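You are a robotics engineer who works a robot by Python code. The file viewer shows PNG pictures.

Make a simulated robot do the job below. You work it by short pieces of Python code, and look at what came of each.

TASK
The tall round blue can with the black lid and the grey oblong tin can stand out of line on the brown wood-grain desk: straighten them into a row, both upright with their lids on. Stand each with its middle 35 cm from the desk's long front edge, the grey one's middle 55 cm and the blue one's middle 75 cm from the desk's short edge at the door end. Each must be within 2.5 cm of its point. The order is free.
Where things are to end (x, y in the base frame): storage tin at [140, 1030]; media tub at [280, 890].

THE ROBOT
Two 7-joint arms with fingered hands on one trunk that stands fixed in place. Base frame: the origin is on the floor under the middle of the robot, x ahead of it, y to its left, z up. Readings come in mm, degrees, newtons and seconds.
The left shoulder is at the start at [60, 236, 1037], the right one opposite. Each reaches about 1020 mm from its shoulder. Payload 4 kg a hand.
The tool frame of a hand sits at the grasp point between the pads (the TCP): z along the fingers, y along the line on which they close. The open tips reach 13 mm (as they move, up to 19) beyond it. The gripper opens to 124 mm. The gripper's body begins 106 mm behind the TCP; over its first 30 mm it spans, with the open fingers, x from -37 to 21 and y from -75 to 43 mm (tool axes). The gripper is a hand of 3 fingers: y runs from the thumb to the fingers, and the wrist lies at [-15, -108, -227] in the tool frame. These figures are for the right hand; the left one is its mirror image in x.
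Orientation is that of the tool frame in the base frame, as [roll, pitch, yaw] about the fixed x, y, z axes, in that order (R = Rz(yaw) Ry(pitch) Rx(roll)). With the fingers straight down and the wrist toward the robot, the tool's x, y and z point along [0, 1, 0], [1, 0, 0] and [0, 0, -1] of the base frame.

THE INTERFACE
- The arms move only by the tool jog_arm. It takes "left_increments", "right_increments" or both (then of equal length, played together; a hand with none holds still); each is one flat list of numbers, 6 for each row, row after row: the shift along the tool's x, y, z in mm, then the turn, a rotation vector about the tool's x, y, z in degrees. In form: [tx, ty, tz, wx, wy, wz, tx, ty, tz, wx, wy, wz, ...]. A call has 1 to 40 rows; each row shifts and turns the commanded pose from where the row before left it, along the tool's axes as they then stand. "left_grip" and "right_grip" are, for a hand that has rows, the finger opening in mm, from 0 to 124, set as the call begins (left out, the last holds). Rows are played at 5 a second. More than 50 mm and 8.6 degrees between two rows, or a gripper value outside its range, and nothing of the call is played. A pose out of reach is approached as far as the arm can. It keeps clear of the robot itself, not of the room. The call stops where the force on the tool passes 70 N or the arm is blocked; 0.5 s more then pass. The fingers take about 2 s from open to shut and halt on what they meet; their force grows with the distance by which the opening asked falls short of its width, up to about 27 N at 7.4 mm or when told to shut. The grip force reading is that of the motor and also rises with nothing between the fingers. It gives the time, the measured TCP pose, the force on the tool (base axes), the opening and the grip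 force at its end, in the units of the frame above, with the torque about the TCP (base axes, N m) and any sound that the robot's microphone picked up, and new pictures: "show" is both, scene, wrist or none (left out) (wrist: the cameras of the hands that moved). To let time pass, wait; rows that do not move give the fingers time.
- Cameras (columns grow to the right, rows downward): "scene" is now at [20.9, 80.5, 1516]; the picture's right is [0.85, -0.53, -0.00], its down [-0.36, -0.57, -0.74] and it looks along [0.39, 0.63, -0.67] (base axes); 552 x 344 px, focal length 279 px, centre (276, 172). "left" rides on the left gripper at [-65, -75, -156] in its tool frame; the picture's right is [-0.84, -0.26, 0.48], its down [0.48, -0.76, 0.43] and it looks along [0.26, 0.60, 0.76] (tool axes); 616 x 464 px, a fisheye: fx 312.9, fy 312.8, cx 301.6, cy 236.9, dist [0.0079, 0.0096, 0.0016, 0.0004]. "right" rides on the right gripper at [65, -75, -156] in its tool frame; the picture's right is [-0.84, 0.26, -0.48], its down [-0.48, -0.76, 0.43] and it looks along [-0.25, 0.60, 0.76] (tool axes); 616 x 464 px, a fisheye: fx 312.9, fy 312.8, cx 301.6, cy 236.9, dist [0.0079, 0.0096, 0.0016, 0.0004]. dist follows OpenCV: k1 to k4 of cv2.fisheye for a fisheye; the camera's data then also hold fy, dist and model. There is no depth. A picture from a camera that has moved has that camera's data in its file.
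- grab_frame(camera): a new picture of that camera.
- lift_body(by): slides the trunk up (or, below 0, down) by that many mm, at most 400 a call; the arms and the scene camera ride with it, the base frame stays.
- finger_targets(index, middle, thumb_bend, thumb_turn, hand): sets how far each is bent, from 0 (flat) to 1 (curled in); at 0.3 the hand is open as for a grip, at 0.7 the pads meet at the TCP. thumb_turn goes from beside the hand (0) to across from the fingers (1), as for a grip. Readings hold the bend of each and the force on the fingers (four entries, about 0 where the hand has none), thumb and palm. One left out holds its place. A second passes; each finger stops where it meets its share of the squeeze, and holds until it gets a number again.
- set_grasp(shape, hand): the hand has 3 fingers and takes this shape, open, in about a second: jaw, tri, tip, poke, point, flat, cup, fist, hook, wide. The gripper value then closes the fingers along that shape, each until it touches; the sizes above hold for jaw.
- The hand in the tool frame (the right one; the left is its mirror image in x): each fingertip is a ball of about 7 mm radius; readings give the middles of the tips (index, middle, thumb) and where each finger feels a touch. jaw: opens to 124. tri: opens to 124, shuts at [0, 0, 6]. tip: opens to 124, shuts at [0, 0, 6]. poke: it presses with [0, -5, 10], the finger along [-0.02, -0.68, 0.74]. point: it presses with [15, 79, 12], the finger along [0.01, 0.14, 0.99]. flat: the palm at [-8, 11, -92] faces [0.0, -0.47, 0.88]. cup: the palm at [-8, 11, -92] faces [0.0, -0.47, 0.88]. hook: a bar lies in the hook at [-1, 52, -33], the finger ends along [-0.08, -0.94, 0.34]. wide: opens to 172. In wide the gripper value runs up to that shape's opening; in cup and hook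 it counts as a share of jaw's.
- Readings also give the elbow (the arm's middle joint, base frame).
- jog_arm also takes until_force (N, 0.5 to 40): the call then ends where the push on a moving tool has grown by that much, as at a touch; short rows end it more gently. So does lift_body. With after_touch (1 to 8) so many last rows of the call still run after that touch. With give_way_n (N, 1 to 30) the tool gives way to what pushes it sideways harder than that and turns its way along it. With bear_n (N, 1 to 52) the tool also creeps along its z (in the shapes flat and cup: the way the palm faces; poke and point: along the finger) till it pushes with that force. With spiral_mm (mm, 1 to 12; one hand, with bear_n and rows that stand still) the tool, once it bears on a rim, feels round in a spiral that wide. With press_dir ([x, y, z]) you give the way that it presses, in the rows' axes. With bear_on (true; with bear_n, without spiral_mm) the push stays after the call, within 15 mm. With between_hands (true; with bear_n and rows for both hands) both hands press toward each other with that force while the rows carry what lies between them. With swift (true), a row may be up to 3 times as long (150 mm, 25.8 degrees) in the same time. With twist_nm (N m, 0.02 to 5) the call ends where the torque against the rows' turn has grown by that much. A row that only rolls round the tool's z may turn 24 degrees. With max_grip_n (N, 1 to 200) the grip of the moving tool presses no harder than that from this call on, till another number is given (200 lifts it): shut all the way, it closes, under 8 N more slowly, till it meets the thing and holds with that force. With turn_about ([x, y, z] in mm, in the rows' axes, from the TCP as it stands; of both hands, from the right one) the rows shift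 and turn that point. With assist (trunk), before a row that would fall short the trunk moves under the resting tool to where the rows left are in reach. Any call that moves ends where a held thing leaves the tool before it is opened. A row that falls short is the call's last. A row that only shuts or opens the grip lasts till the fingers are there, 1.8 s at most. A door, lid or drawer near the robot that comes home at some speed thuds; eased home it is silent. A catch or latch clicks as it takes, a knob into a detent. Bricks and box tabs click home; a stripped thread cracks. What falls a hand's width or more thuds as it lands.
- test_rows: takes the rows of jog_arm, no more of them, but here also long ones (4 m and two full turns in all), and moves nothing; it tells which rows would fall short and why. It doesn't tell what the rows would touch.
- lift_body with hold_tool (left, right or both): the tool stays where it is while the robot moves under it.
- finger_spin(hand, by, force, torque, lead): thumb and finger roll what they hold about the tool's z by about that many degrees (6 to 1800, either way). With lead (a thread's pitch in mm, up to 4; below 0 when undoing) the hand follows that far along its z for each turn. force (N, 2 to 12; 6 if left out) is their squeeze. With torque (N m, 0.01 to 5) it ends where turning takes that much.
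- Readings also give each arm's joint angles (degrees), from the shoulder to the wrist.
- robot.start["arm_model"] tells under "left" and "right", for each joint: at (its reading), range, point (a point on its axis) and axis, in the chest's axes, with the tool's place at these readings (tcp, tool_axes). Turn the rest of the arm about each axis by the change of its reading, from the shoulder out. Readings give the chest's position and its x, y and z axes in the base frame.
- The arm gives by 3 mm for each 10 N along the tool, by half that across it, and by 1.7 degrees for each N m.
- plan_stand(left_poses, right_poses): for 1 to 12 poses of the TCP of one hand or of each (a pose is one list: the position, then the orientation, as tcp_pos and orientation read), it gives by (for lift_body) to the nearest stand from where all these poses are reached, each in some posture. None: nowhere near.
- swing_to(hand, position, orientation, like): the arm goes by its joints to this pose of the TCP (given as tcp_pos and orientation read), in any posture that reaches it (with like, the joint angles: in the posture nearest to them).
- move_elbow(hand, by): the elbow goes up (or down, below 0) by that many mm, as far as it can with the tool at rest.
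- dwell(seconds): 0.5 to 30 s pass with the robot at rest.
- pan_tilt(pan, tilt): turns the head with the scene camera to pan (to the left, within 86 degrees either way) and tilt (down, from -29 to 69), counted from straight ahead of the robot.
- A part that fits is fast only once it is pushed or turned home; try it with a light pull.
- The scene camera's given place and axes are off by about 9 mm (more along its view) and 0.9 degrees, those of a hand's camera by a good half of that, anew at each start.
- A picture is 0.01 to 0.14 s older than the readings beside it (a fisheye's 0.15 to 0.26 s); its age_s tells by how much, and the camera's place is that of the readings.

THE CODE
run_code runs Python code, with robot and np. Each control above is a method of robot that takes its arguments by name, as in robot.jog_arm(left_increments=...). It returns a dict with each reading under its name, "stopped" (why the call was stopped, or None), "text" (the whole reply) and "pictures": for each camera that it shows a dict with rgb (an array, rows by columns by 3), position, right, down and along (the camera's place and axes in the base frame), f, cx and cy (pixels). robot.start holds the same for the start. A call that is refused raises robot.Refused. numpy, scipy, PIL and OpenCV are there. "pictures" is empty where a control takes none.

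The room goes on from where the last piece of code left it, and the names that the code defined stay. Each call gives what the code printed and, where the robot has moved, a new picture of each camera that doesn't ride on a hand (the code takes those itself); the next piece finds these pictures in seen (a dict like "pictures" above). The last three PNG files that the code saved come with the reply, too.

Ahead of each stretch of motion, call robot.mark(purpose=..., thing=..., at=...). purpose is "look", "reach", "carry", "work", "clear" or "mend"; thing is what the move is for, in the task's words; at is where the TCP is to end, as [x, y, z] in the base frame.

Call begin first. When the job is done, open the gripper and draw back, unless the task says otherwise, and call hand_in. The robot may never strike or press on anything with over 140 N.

Request:
begin()

```text
The code runs in /workdir/runs/start0.
t: 0.0
left_tcp_pos: [376.9, 469.6, 1048.1]
left_orientation: [-179.9, 0.1, 90.0]
left_contact_force: [0.3, -0.3, -0.2]
left_ft_torque: [0.02, -0.03, 0.01]
left_gripper_width: 123.7
left_grip_force: 0.0
left_shape: jaw
left_bend: [0.3, 0.3, 0.3, 0.98]
left_finger forces: [0.1, 0.0, 0.1, 0.1, 0.0, 0.0]
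left_fingertips: [[-8.2, 68.6, 5.1], [9.0, 69.2, 4.8], [0.3, -69.1, 1.9]]
left_joint angles: [18.2, -22.2, -12.7, 129.1, 0.1, 31.4, -38.6]
left_elbow: [-54.0, 341.9, 1411.1]
right_tcp_pos: [688.2, 18.3, 1007.8]
right_orientation: [180.0, 0.1, 90.0]
right_contact_force: [-0.1, 0.3, 0.1]
right_ft_torque: [0.05, 0.0, 0.0]
right_gripper_width: 123.6
right_grip_force: 0.0
right_shape: jaw
right_bend: [0.3, 0.3, 0.3, 0.98]
right_finger forces: [0.1, 0.1, 0.0, 0.0, 0.0, 0.0]
right_fingertips: [[8.2, 68.7, 5.2], [-8.6, 69.7, 4.0], [-0.4, -69.3, 1.7]]
right_joint angles: [-57.4, 44.9, -43.3, 88.9, -8.0, 29.1, 30.0]
right_elbow: [245.1, -99.9, 1365.1]
trunk travel left (down, up): [-400.0, 190.0]
chest position: [2.3, 1.1, 1036.5]
chest axes: [[1.0, 0.0002, -0.0012], [-0.0002, 1.0, -0.0011], [0.0012, 0.0011, 1.0]]
head pan, tilt: [58.1, 42.3]
at 0 s; pictures: scene
```

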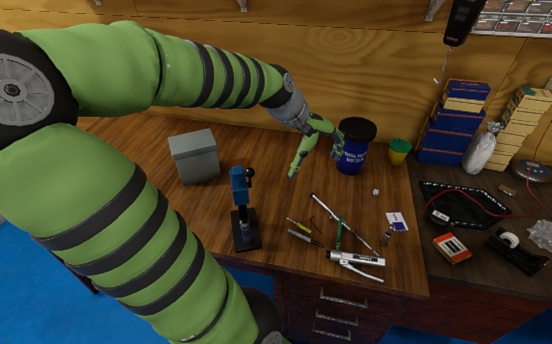

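```python
from PIL import Image
import cv2, json
print({k:(v if k not in('pictures','text') else '...') for k,v in robot.start.items()})
def save(p,name,s=2):
    im=Image.fromarray(p['rgb'].astype(np.uint8))
    im.resize((im.width*s,im.height*s),Image.LANCZOS).save(name)
pics={}
for c in ['scene','left','right']:
    r=robot.grab_frame(camera=c)
    p=r['pictures'][c]; pics[c]=p
    print(c,{k:v for k,v in p.items() if k!='rgb'})
    save(p,c+'.png',3 if c=='scene' else 2)
```

```text
{'stopped': None, 'text': '...', 't': 0.0, 'left_tcp_pos': [376.9, 469.6, 1048.1], 'left_orientation': [-179.9, 0.1, 90.0], 'left_contact_force': [0.3, -0.3, -0.2], 'left_ft_torque': [0.02, -0.03, 0.01], 'left_gripper_width': 123.7, 'left_grip_force': 0.0, 'left_shape': 'jaw', 'left_bend': [0.3, 0.3, 0.3, 0.98], 'left_finger forces': [0.1, 0.0, 0.1, 0.1, 0.0, 0.0], 'left_fingertips': [[-8.2, 68.6, 5.1], [9.0, 69.2, 4.8], [0.3, -69.1, 1.9]], 'left_joint angles': [18.2, -22.2, -12.7, 129.1, 0.1, 31.4, -38.6], 'left_elbow': [-54.0, 341.9, 1411.1], 'right_tcp_pos': [688.2, 18.3, 1007.8], 'right_orientation': [180.0, 0.1, 90.0], 'right_contact_force': [-0.1, 0.3, 0.1], 'right_ft_torque': [0.05, 0.0, 0.0], 'right_gripper_width': 123.6, 'right_grip_force': 0.0, 'right_shape': 'jaw', 'right_bend': [0.3, 0.3, 0.3, 0.98], 'right_finger forces': [0.1, 0.1, 0.0, 0.0, 0.0, 0.0], 'right_fingertips': [[8.2, 68.7, 5.2], [-8.6, 69.7, 4.0], [-0.4, -69.3, 1.7]], 'right_joint angles': [-57.4, 44.9, -43.3, 88.9, -8.0, 29.1, 30.0], 'right_elbow': [245.1, -99.9, 1365.1], 'trunk travel left (down, up)': [-400.0, 190.0], 'chest position': [2.3, 1.1, 1036.5], 'chest axes': [[1.0, 0.0002, -0.0012], [-0.0002, 1.0, -0.0011], [0.0012, 0.0011, 1.0]], 'head pan, tilt': [58.1, 42.3], 'pictures': '...', 'arm_model': {'left':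 {'at': [18.22, -22.18, -12.67, 129.12, 0.11, 31.41, -38.6], 'range': [[-129.0, 129.0], [-84.0, 118.0], [-147.0, 147.0], [2.0, 147.0], [-164.0, 164.0], [-115.0, 115.0], [-172.0, 172.0]], 'point': [[59.0, 175.6, -161.1], [58.8, 234.4, 0.6], [15.9, 258.9, 109.2], [-53.2, 339.2, 369.5], [55.2, 398.7, 350.0], [267.2, 481.0, 240.1], [309.3, 481.1, 184.2]], 'axis': [[-0.0011, 0.3418, 0.9398], [-0.3123, 0.8926, -0.325], [0.3597, -0.2056, -0.9102], [-0.4975, 0.7829, -0.3735], [-0.8393, -0.3258, 0.4352], [-0.498, 0.7819, -0.3751], [-0.6027, -0.001, 0.798]], 'slides': [False, False, False, False, False, False, False], 'tcp': [375.0, 466.2, 13.4], 'tool_axes': [[-0.0002, 1.0, 0.0012], [1.0, 0.0002, 0.001], [0.001, 0.0012, -1.0]]}, 'right': {'at': [-57.43, 44.9, -43.32, 88.93, -8.05, 29.11, 30.04], 'range': [[-129.0, 129.0], [-84.0, 118.0], [-147.0, 147.0], [2.0, 147.0], [-164.0, 164.0], [-115.0, 115.0], [-172.0, 172.0]], 'point': [[59.0, -177.6, -161.5], [58.8, -236.8, 0.1], [104.0, -199.2, 103.9], [243.1, -102.2, 328.0], [359.9, -61.1, 309.9], [577.9, 0.4, 198.1], [620.1, 0.4, 142.3]], 'axis': [[0.0011, 0.344, -0.939], [-0.8429, 0.5055, 0.1842], [0.379, 0.3149, 0.8702], [-0.3513, 0.9189, -0.1796], [0.8631, 0.2435, -0.4426], [-0.3987, 0.8664, -0.3008], [0.6032, 0.0006, -0.7976]], 'slides': [False, False, False, False, False, False, False], 'tcp': [685.9, 15.7, -28.4], 'tool_axes': [[0.0008, 1.0, 0.0013], [1.0, -0.0008, 0.0017], [0.0017, 0.0013, -1.0]]}}}
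scene {'position': array([  20.9,   80.5, 1516. ]), 'right': array([ 8.488e-01, -5.287e-01, -4.000e-04]), 'down': array([-0.3569, -0.5724, -0.7382]), 'along': array([ 0.3901,  0.6267, -0.6746]), 'f': 278.9, 'cx': 276.0, 'cy': 172.0, 'age_s': 0.054}
left {'position': array([ 302.3,  403.2, 1203.3]), 'right': array([-0.2574, -0.8381, -0.481 ]), 'down': array([-0.7613,  0.4824, -0.4332]), 'along': array([ 0.5952,  0.2547, -0.7622]), 'f': 312.9, 'cx': 301.6, 'cy': 236.9, 'fy': 312.8, 'dist': array([0.0079, 0.0096, 0.0016, 0.0004]), 'model': 'fisheye', 'age_s': 0.251}
right {'position': array([ 613.5,   83.9, 1161.8]), 'right': array([ 0.2573, -0.8369,  0.4832]), 'down': array([-0.7598, -0.4841, -0.4338]), 'along': array([ 0.597 , -0.2556, -0.7604]), 'f': 312.9, 'cx': 301.6, 'cy': 236.9, 'fy': 312.8, 'dist': array([0.0079, 0.0096, 0.0016, 0.0004]), 'model': 'fisheye', 'age_s': 0.217}
at 0 s; pictures: scene.png, left.png, right.png
```

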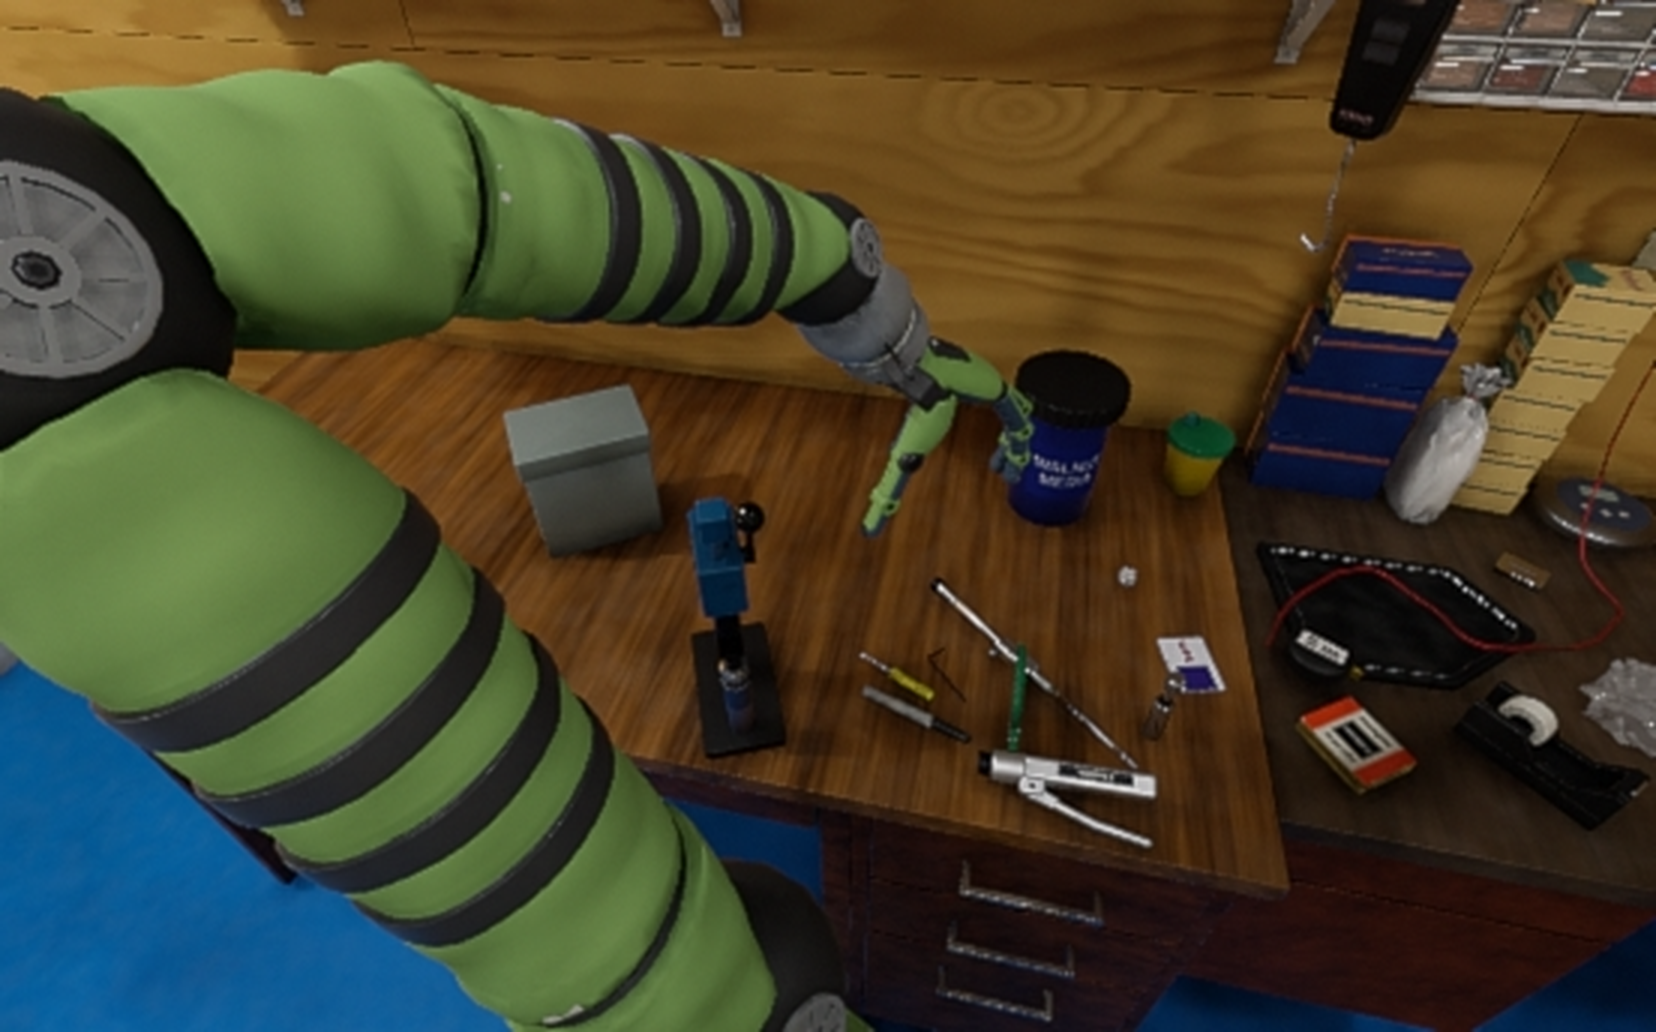

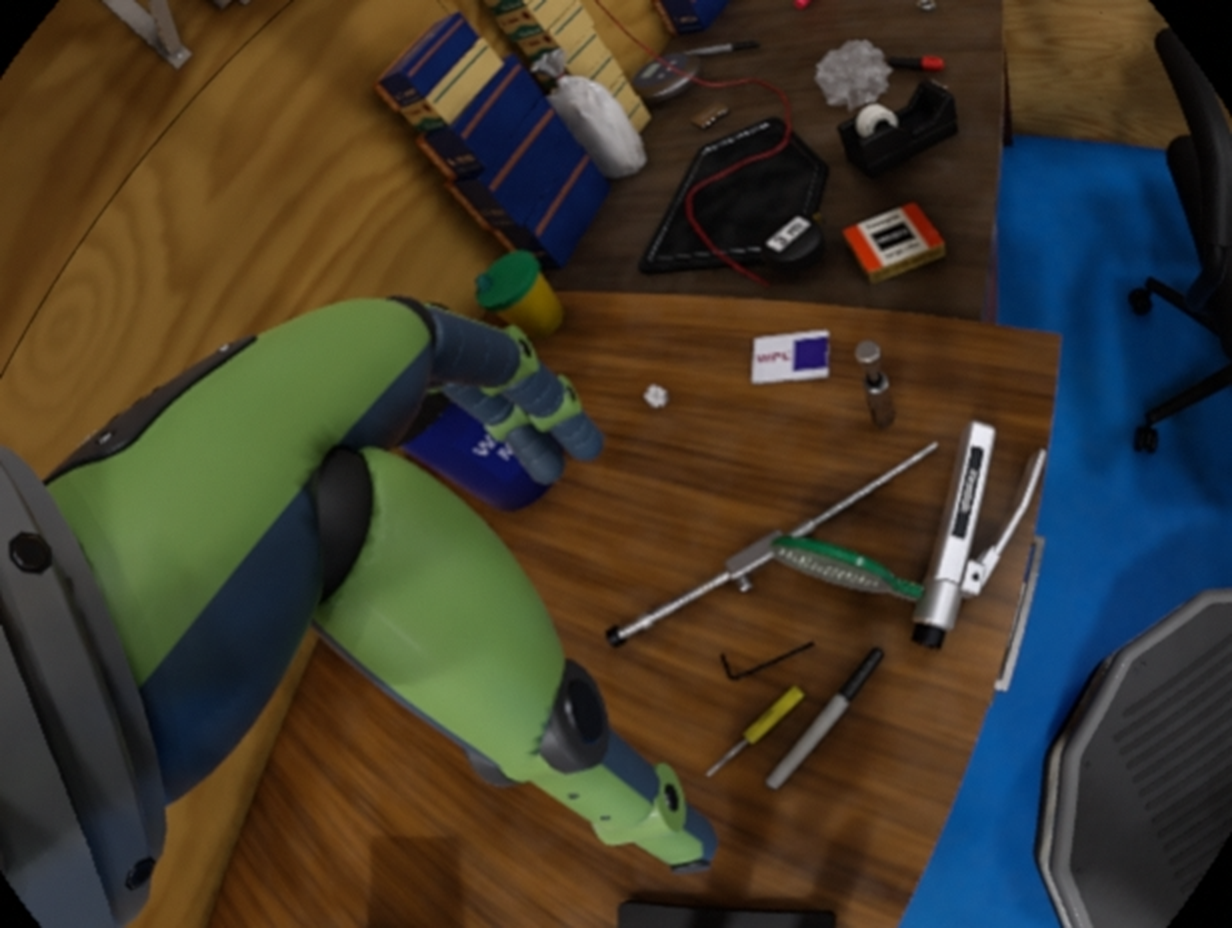

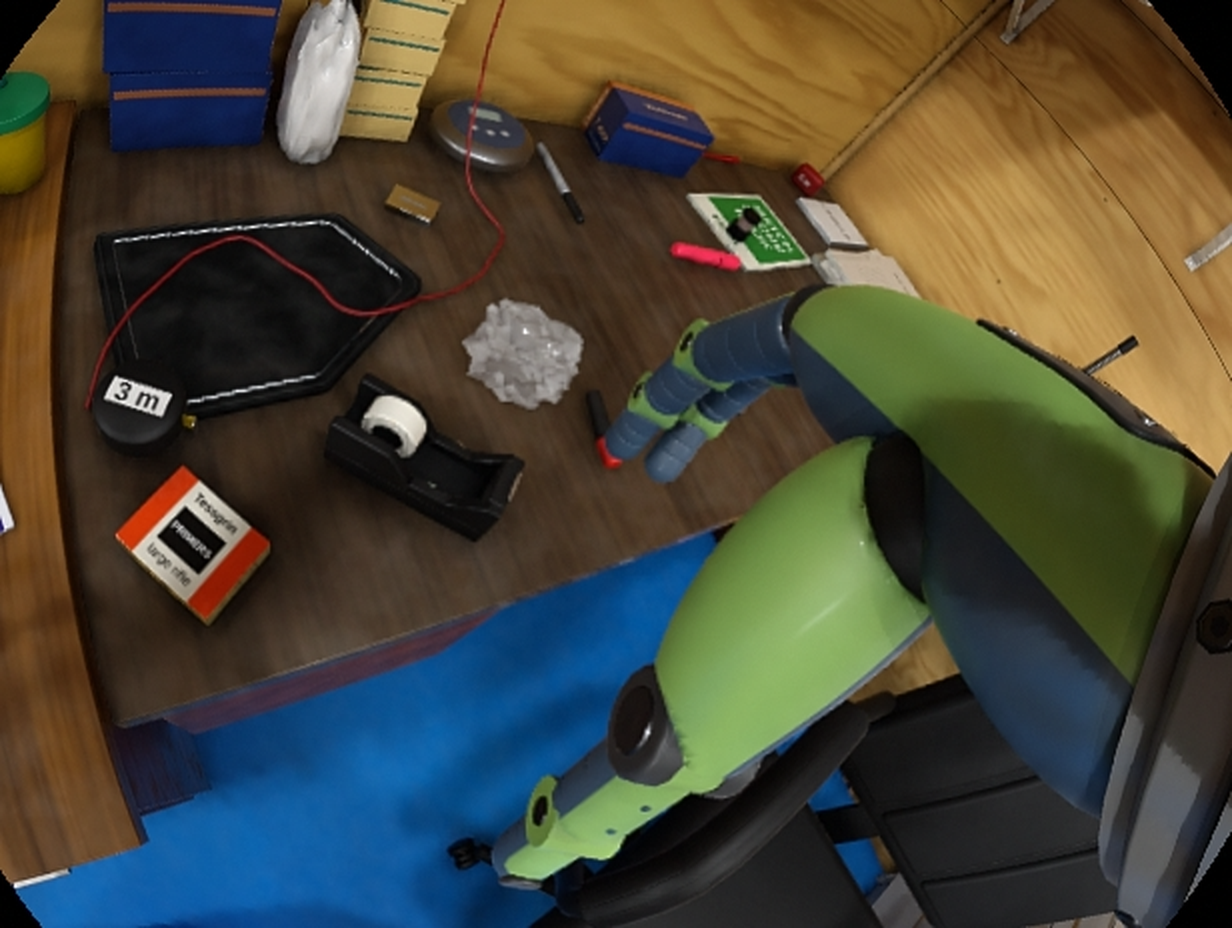

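```python
def ray(p,u,v):
    x=(u-p['cx'])/p['f']; y=(v-p['cy'])/p.get('fy',p['f'])
    if p.get('model')=='fisheye':
        td=np.hypot(x,y); th=td; k=p['dist']
        for _ in range(20):
            th=td/(1+k[0]*th**2+k[1]*th**4+k[2]*th**6+k[3]*th**8)
        s=np.sin(th)/max(td,1e-9); d=np.array([x*s,y*s,np.cos(th)])
    else: d=np.array([x,y,1.])
    d=d[0]*p['right']+d[1]*p['down']+d[2]*p['along']
    return np.array(p['position'],float),d/np.linalg.norm(d)
def proj(p,X):
    X=np.atleast_2d(X)-p['position']
    x=X@p['right'];y=X@p['down'];z=X@p['along']
    if p.get('model')=='fisheye':
        r=np.hypot(x,y);th=np.arctan2(r,z);k=p['dist']
        td=th*(1+k[0]*th**2+k[1]*th**4+k[2]*th**6+k[3]*th**8)
        return np.c_[p['cx']+p['f']*td*x/r,p['cy']+p['fy']*td*y/r]
    return np.c_[p['cx']+p['f']*x/z,p['cy']+p['f']*y/z]
def onz(p,u,v,z):
    o,d=ray(p,u,v); return o+d*(z-o[2])/d[2]
def tri(rs):
    A=np.zeros((3,3));b=np.zeros(3)
    for o,d in rs:
        M=np.eye(3)-np.outer(d,d);A+=M;b+=M@o
    X=np.linalg.solve(A,b)
    return X,[np.linalg.norm(np.cross(X-o,d)) for o,d in rs]
np.set_printoptions(precision=1,suppress=True)
S=pics['scene'];L=pics['left'];Rr=pics['right']
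for n,a,b in [('corner',(1288,887),(1060,335)),('ball',(1127,576),(655,396)),('rod',(937,583),(612,636)),('sd',(862,655),(708,775)),('hex',(930,657),(731,678)),('card',(1224,689),(829,331)),('card2',(1158,639),(752,384)),('pen',(864,690),(772,785)),('cup top',(1193,415),(484,282))]:
    print(n,tri([ray(S,a[0]/3,a[1]/3),ray(L,b[0]/2,b[1]/2)]))
def crop(p,box,name,s=6,gamma=1):
    a=(255*(p['rgb']/255.)**gamma).astype(np.uint8)
    im=Image.fromarray(a).crop(box); im.resize((im.width*s,im.height*s),Image.BICUBIC).save(name)
crop(S,(150,110,290,260),'a.png',8,0.7)
crop(S,(310,100,430,200),'b.png',8,0.7)
```

```text
corner (array([539.3, 142.8, 765. ]), [np.float64(4.167320716477112), np.float64(4.167320716477241)])
ball (array([674.1, 471.3, 796. ]), [np.float64(5.586696278914707), np.float64(5.58669627891452)])
rod (array([469. , 564. , 821.8]), [np.float64(1.6968212697611116), np.float64(1.6968212697611587)])
sd (array([356.4, 542.5, 789.1]), [np.float64(3.8343647389029627), np.float64(3.8343647389028614)])
hex (array([414. , 501.1, 793.2]), [np.float64(1.2668436678576491), np.float64(1.2668436678575807)])
card (array([652.1, 309.4, 780.1]), [np.float64(5.63425801085203), np.float64(5.634258010852012)])
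card2 (array([641.2, 391.7, 784.1]), [np.float64(6.095654140808562), np.float64(6.095654140808416)])
pen (array([333.6, 504. , 787.4]), [np.float64(4.073405781122071), np.float64(4.073405781122136)])
cup top (array([896.5, 585. , 864.1]), [np.float64(12.382100977189515), np.float64(12.382100977189474)])
at 0 s; pictures: a.png, b.png
```

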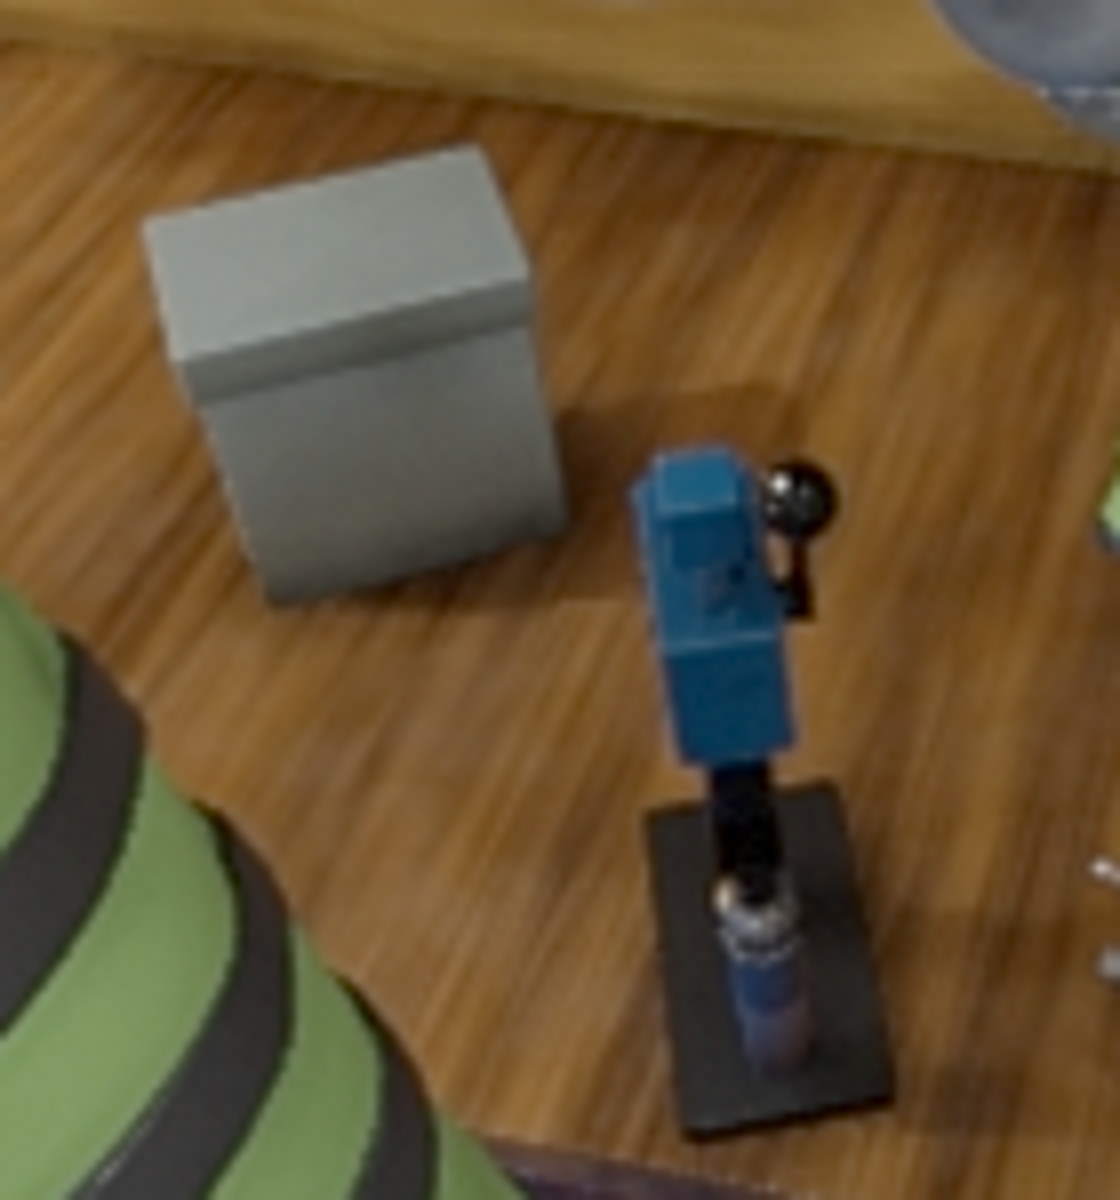

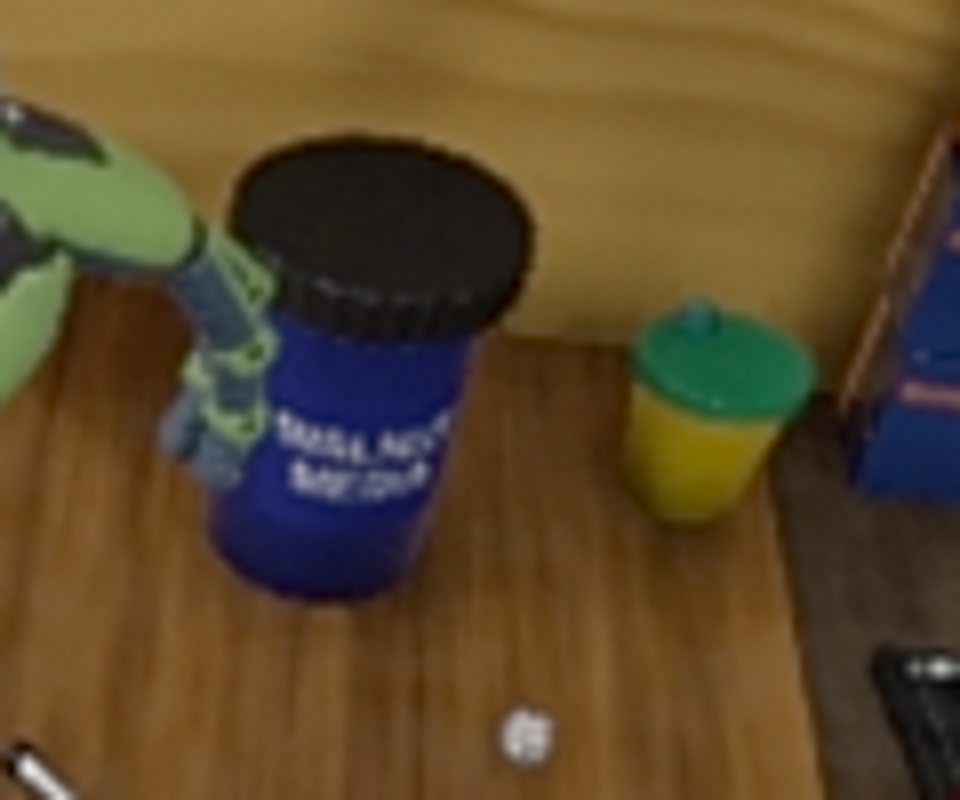

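```python
def A(u,v): return (150+u/8,110+v/8)
def B(u,v): return (310+u/8,100+v/8)
for zd in (760,780):
    print('zd',zd)
    print('front edge',onz(S,1288/3,887/3,zd),onz(S,645/3,757/3,zd), 'back',onz(S,440/3,342/3,zd),onz(S,800/3,388/3,zd),onz(S,1160/3,430/3,zd),'left',onz(S,315/3,350/3,zd),onz(S,255/3,395/3,zd))
    print('tin bottom',onz(S,*A(272,605),zd),onz(S,*A(566,530),zd))
    for h in (130,150,170):
        print(h,[onz(S,*A(*q),zd+h) for q in [(143,220),(478,143),(532,275),(183,362)]])
    print('press',[onz(S,*A(*q),zd+10) for q in [(645,817),(835,782),(893,1095),(685,1130)]])
    print('blue bottom',[onz(S,*B(*q),zd) for q in [(210,530),(310,601),(410,560)]])
    for h in (150,170,190):
        print(h,[onz(S,*B(*q),zd+h) for q in [(230,205),(365,135),(535,235),(400,298)]])
print(proj(S,[[140,1030,780],[280,890,780]])*3)
```

```text
zd 760
front edge [547.8 142.5 760. ] [107.5 572.6 760. ] back [ 123.5 1518.6  760. ] [ 581.2 1065.7  760. ] [984.8 681.1 760. ] left [ -64.3 1604.9  760. ] [-165.  1507.8  760. ]
tin bottom [119.5 903.1 760. ] [259.6 877.2 760. ]
130 [array([ 133.8, 1049.3,  890. ]), array([ 295.8, 1026.5,  890. ]), array([275.3, 909.3, 890. ]), array([117.9, 931.5, 890. ])]
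150 [array([ 130.2, 1018.4,  910. ]), array([287. , 996.3, 910. ]), array([267.1, 882.8, 910. ]), array([114.8, 904.3, 910. ])]
170 [array([126.6, 987.4, 930. ]), array([278.3, 966.1, 930. ]), array([259. , 856.3, 930. ]), array([111.7, 877.1, 930. ])]
press [array([212.6, 682.8, 770. ]), array([291. , 656.9, 770. ]), array([235. , 508.1, 770. ]), array([160.8, 536.5, 770. ])]
blue bottom [array([686.7, 681.5, 760. ]), array([693.4, 614.5, 760. ]), array([757.3, 610.4, 760. ])]
150 [array([724. , 742.5, 910. ]), array([826.5, 755.4, 910. ]), array([831.5, 644.5, 910. ]), array([738.7, 640.8, 910. ])]
170 [array([700.8, 720.6, 930. ]), array([799.9, 733.1, 930. ]), array([804.8, 625.9, 930. ]), array([715. , 622.3, 930. ])]
190 [array([677.6, 698.8, 950. ]), array([773.3, 710.8, 950. ]), array([778. , 607.3, 950. ]), array([691.3, 603.8, 950. ])]
zd 780
front edge [533.9 140.9 780. ] [105.2 559.6 780. ] back [ 120.8 1480.6  780. ] [ 566.4 1039.7  780. ] [959.3 665.2 780. ] left [ -62.1 1564.5  780. ] [-160.1 1470.   780. ]
tin bottom [116.9 881.4 780. ] [253.3 856.1 780. ]
130 [array([ 130.2, 1018.4,  910. ]), array([287. , 996.3, 910. ]), array([267.1, 882.8, 910. ]), array([114.8, 904.3, 910. ])]
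150 [array([126.6, 987.4, 930. ]), array([278.3, 966.1, 930. ]), array([259. , 856.3, 930. ]), array([111.7, 877.1, 930. ])]
170 [array([123. , 956.5, 950. ]), array([269.5, 935.9, 950. ]), array([250.9, 829.8, 950. ]), array([108.6, 849.9, 950. ])]
press [array([207.5, 666.7, 790. ]), array([283.8, 641.4, 790. ]), array([229.3, 496.7, 790. ]), array([157. , 524.3, 790. ])]
blue bottom [array([669.1, 665.6, 780. ]), array([675.6, 600.3, 780. ]), array([737.9, 596.4, 780. ])]
150 [array([700.8, 720.6, 930. ]), array([799.9, 733.1, 930. ]), array([804.8, 625.9, 930. ]), array([715. , 622.3, 930. ])]
170 [array([677.6, 698.8, 950. ]), array([773.3, 710.8, 950. ]), array([778. , 607.3, 950. ]), array([691.3, 603.8, 950. ])]
190 [array([654.4, 676.9, 970. ]), array([746.7, 688.5, 970. ]), array([751.2, 588.6, 970. ]), array([667.6, 585.3, 970. ])]
[[533.5 484.6]
 [670.7 506.5]]
at 0 s; pictures: none, as the robot has not moved
```

```python
from scipy.spatial.transform import Rotation as Rot
def Rm(o): return Rot.from_euler('xyz',o,degrees=True).as_matrix()
st=robot.start
def profile(p,pos,ori,name,x=0,yr=(-170,130),zr=(-250,40),s=3):
    R=Rm(ori)
    ys=np.arange(yr[0],yr[1],1/s);zs=np.arange(zr[0],zr[1],1/s)
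    Y,Z=np.meshgrid(ys,zs)
    P=np.c_[np.full(Y.size,x),Y.ravel(),Z.ravel()]@R.T+np.array(pos)
    uv=proj(p,P).astype(np.float32)
    im=cv2.remap(p['rgb'].astype(np.uint8),uv[:,0].reshape(Y.shape)-.5,uv[:,1].reshape(Y.shape)-.5,cv2.INTER_CUBIC)
    im=(255*(im/255.)**0.7).astype(np.uint8)
    for y in range(-160,yr[1],20):
        c=int((y-yr[0])*s); cv2.line(im,(c,0),(c,im.shape[0]),(255,255,255) if y else (255,0,0),1); cv2.putText(im,str(y),(c+2,12),0,0.4,(255,255,0))
    for z in range(-240,zr[1],20):
        c=int((z-zr[0])*s); cv2.line(im,(0,c),(im.shape[1],c),(255,255,255) if z else (255,0,0),1); cv2.putText(im,str(z),(2,c-2),0,0.4,(255,255,0))
    Image.fromarray(im).save(name)
profile(S,st['left_tcp_pos'],st['left_orientation'],'a.png')
profile(L,st['left_tcp_pos'],st['left_orientation'],'b.png')
crop(S,(240,50,370,190),'c.png',8,0.7)
R0=Rm(st['left_orientation']);tips=np.array(st['left_fingertips'])@R0.T+st['left_tcp_pos']
print(proj(S,tips)*3,proj(L,tips)*2)
```

```text
[[1012.1  492.5]
 [ 999.6  481.2]
 [ 875.   542.7]] [[579.4 441.6]
 [539.5 463.6]
 [674.5 850.1]]
at 0 s; pictures: a.png, b.png, c.png
```

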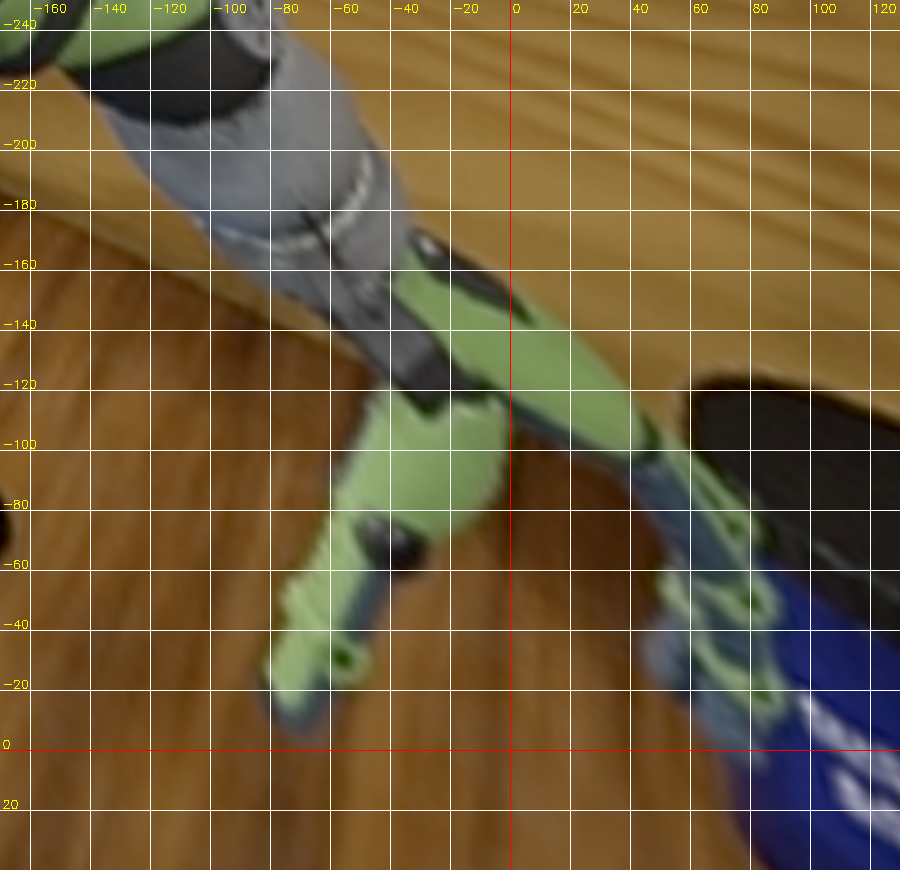

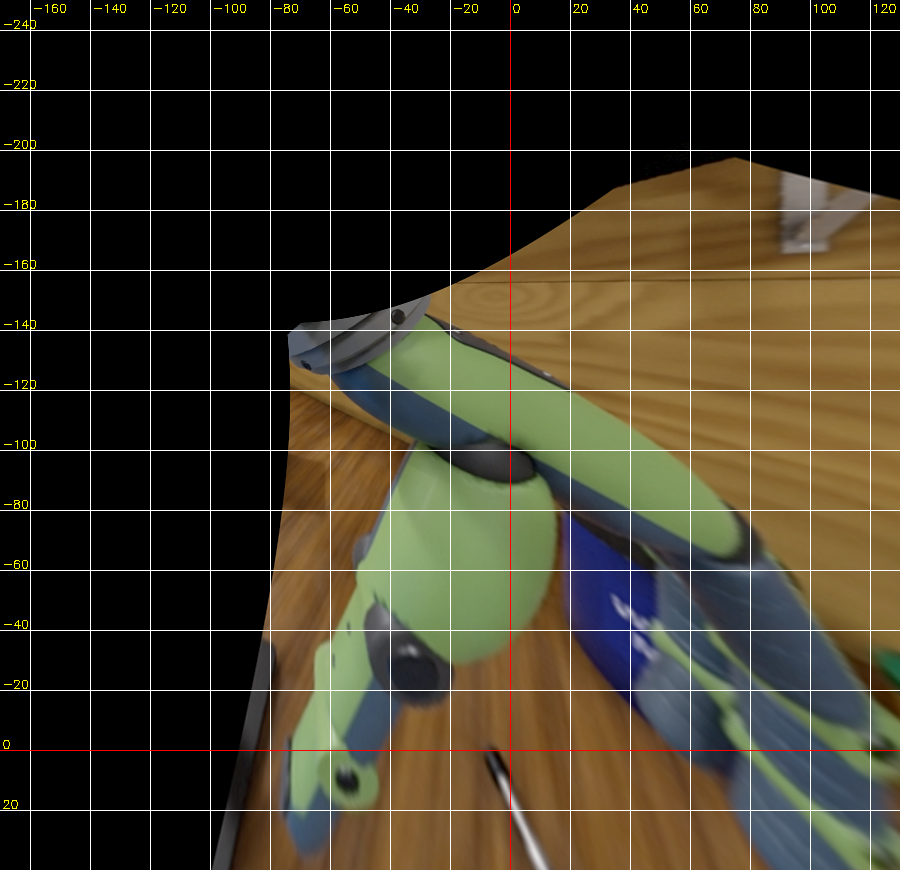

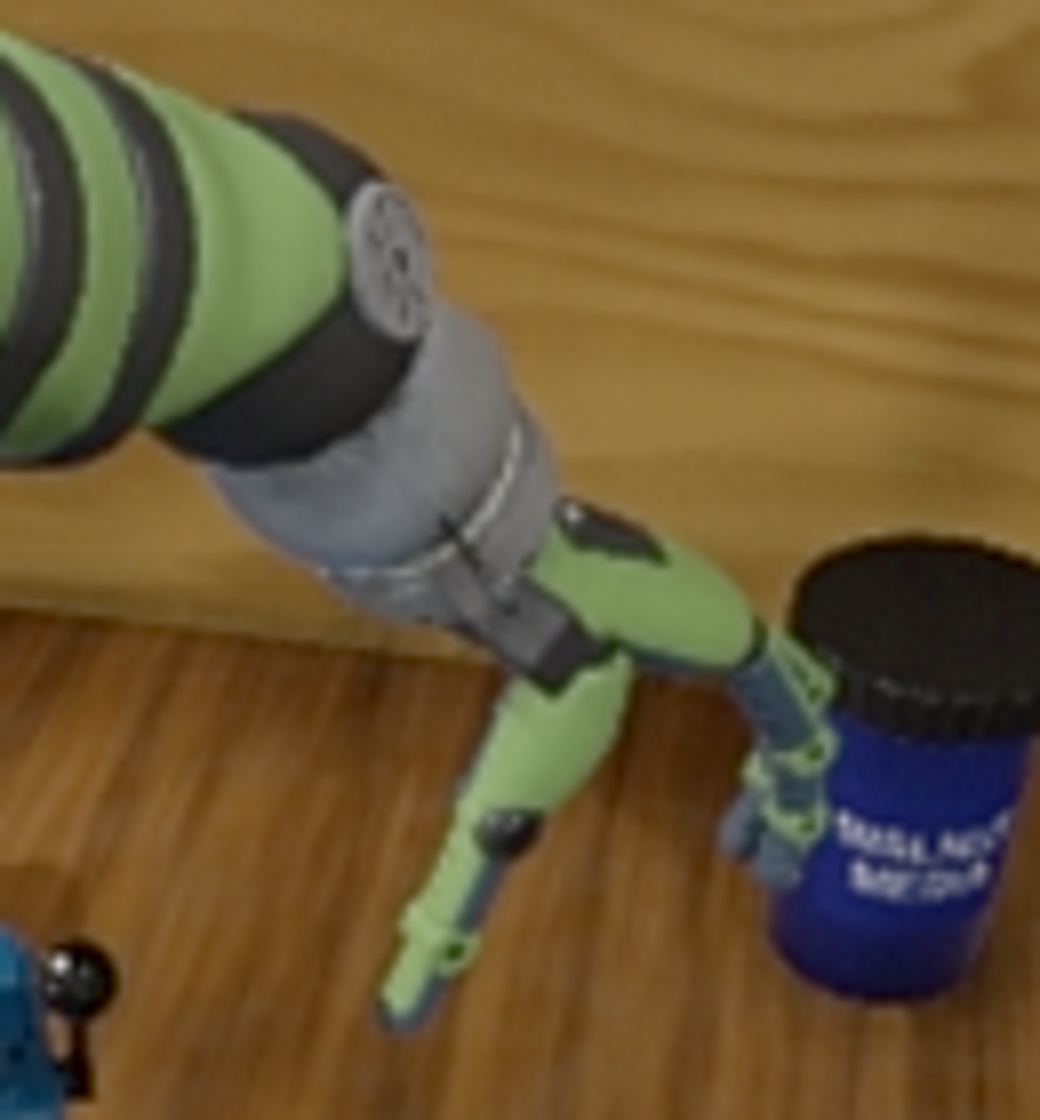

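```python
def ortho(p,z,xr,yr,s=1,gam=0.7):
    # image: right=+x, up=+y
    xs=np.arange(xr[0],xr[1],1/s);ys=np.arange(yr[1],yr[0],-1/s)
    X,Y=np.meshgrid(xs,ys)
    P=np.c_[X.ravel(),Y.ravel(),np.full(X.size,z)]
    uv=proj(p,P).astype(np.float32)
    im=cv2.remap(p['rgb'].astype(np.uint8),uv[:,0].reshape(X.shape)-.5,uv[:,1].reshape(X.shape)-.5,cv2.INTER_CUBIC)
    return (255*(im/255.)**gam).astype(np.uint8)
def grid(im,xr,yr,s=1,step=100):
    im=im.copy()
    for x in range(int(np.ceil(xr[0]/step)*step),xr[1],step):
        c=int((x-xr[0])*s);cv2.line(im,(c,0),(c,im.shape[0]),(255,255,255),1);cv2.putText(im,str(x),(c+2,12),0,0.45,(255,255,0))
    for y in range(int(np.ceil(yr[0]/step)*step),yr[1],step):
        c=int((yr[1]-y)*s);cv2.line(im,(0,c),(im.shape[1],c),(255,255,255),1);cv2.putText(im,str(y),(2,c-2),0,0.45,(255,255,0))
    return im
xr=(100,1200);yr=(-200,900)
for p,n in((S,'a'),(L,'b'),(Rr,'c')):
    Image.fromarray(grid(ortho(p,760,xr,yr),xr,yr)).save(n+'.png')
```

```text
at 0 s; pictures: a.png, b.png, c.png
```

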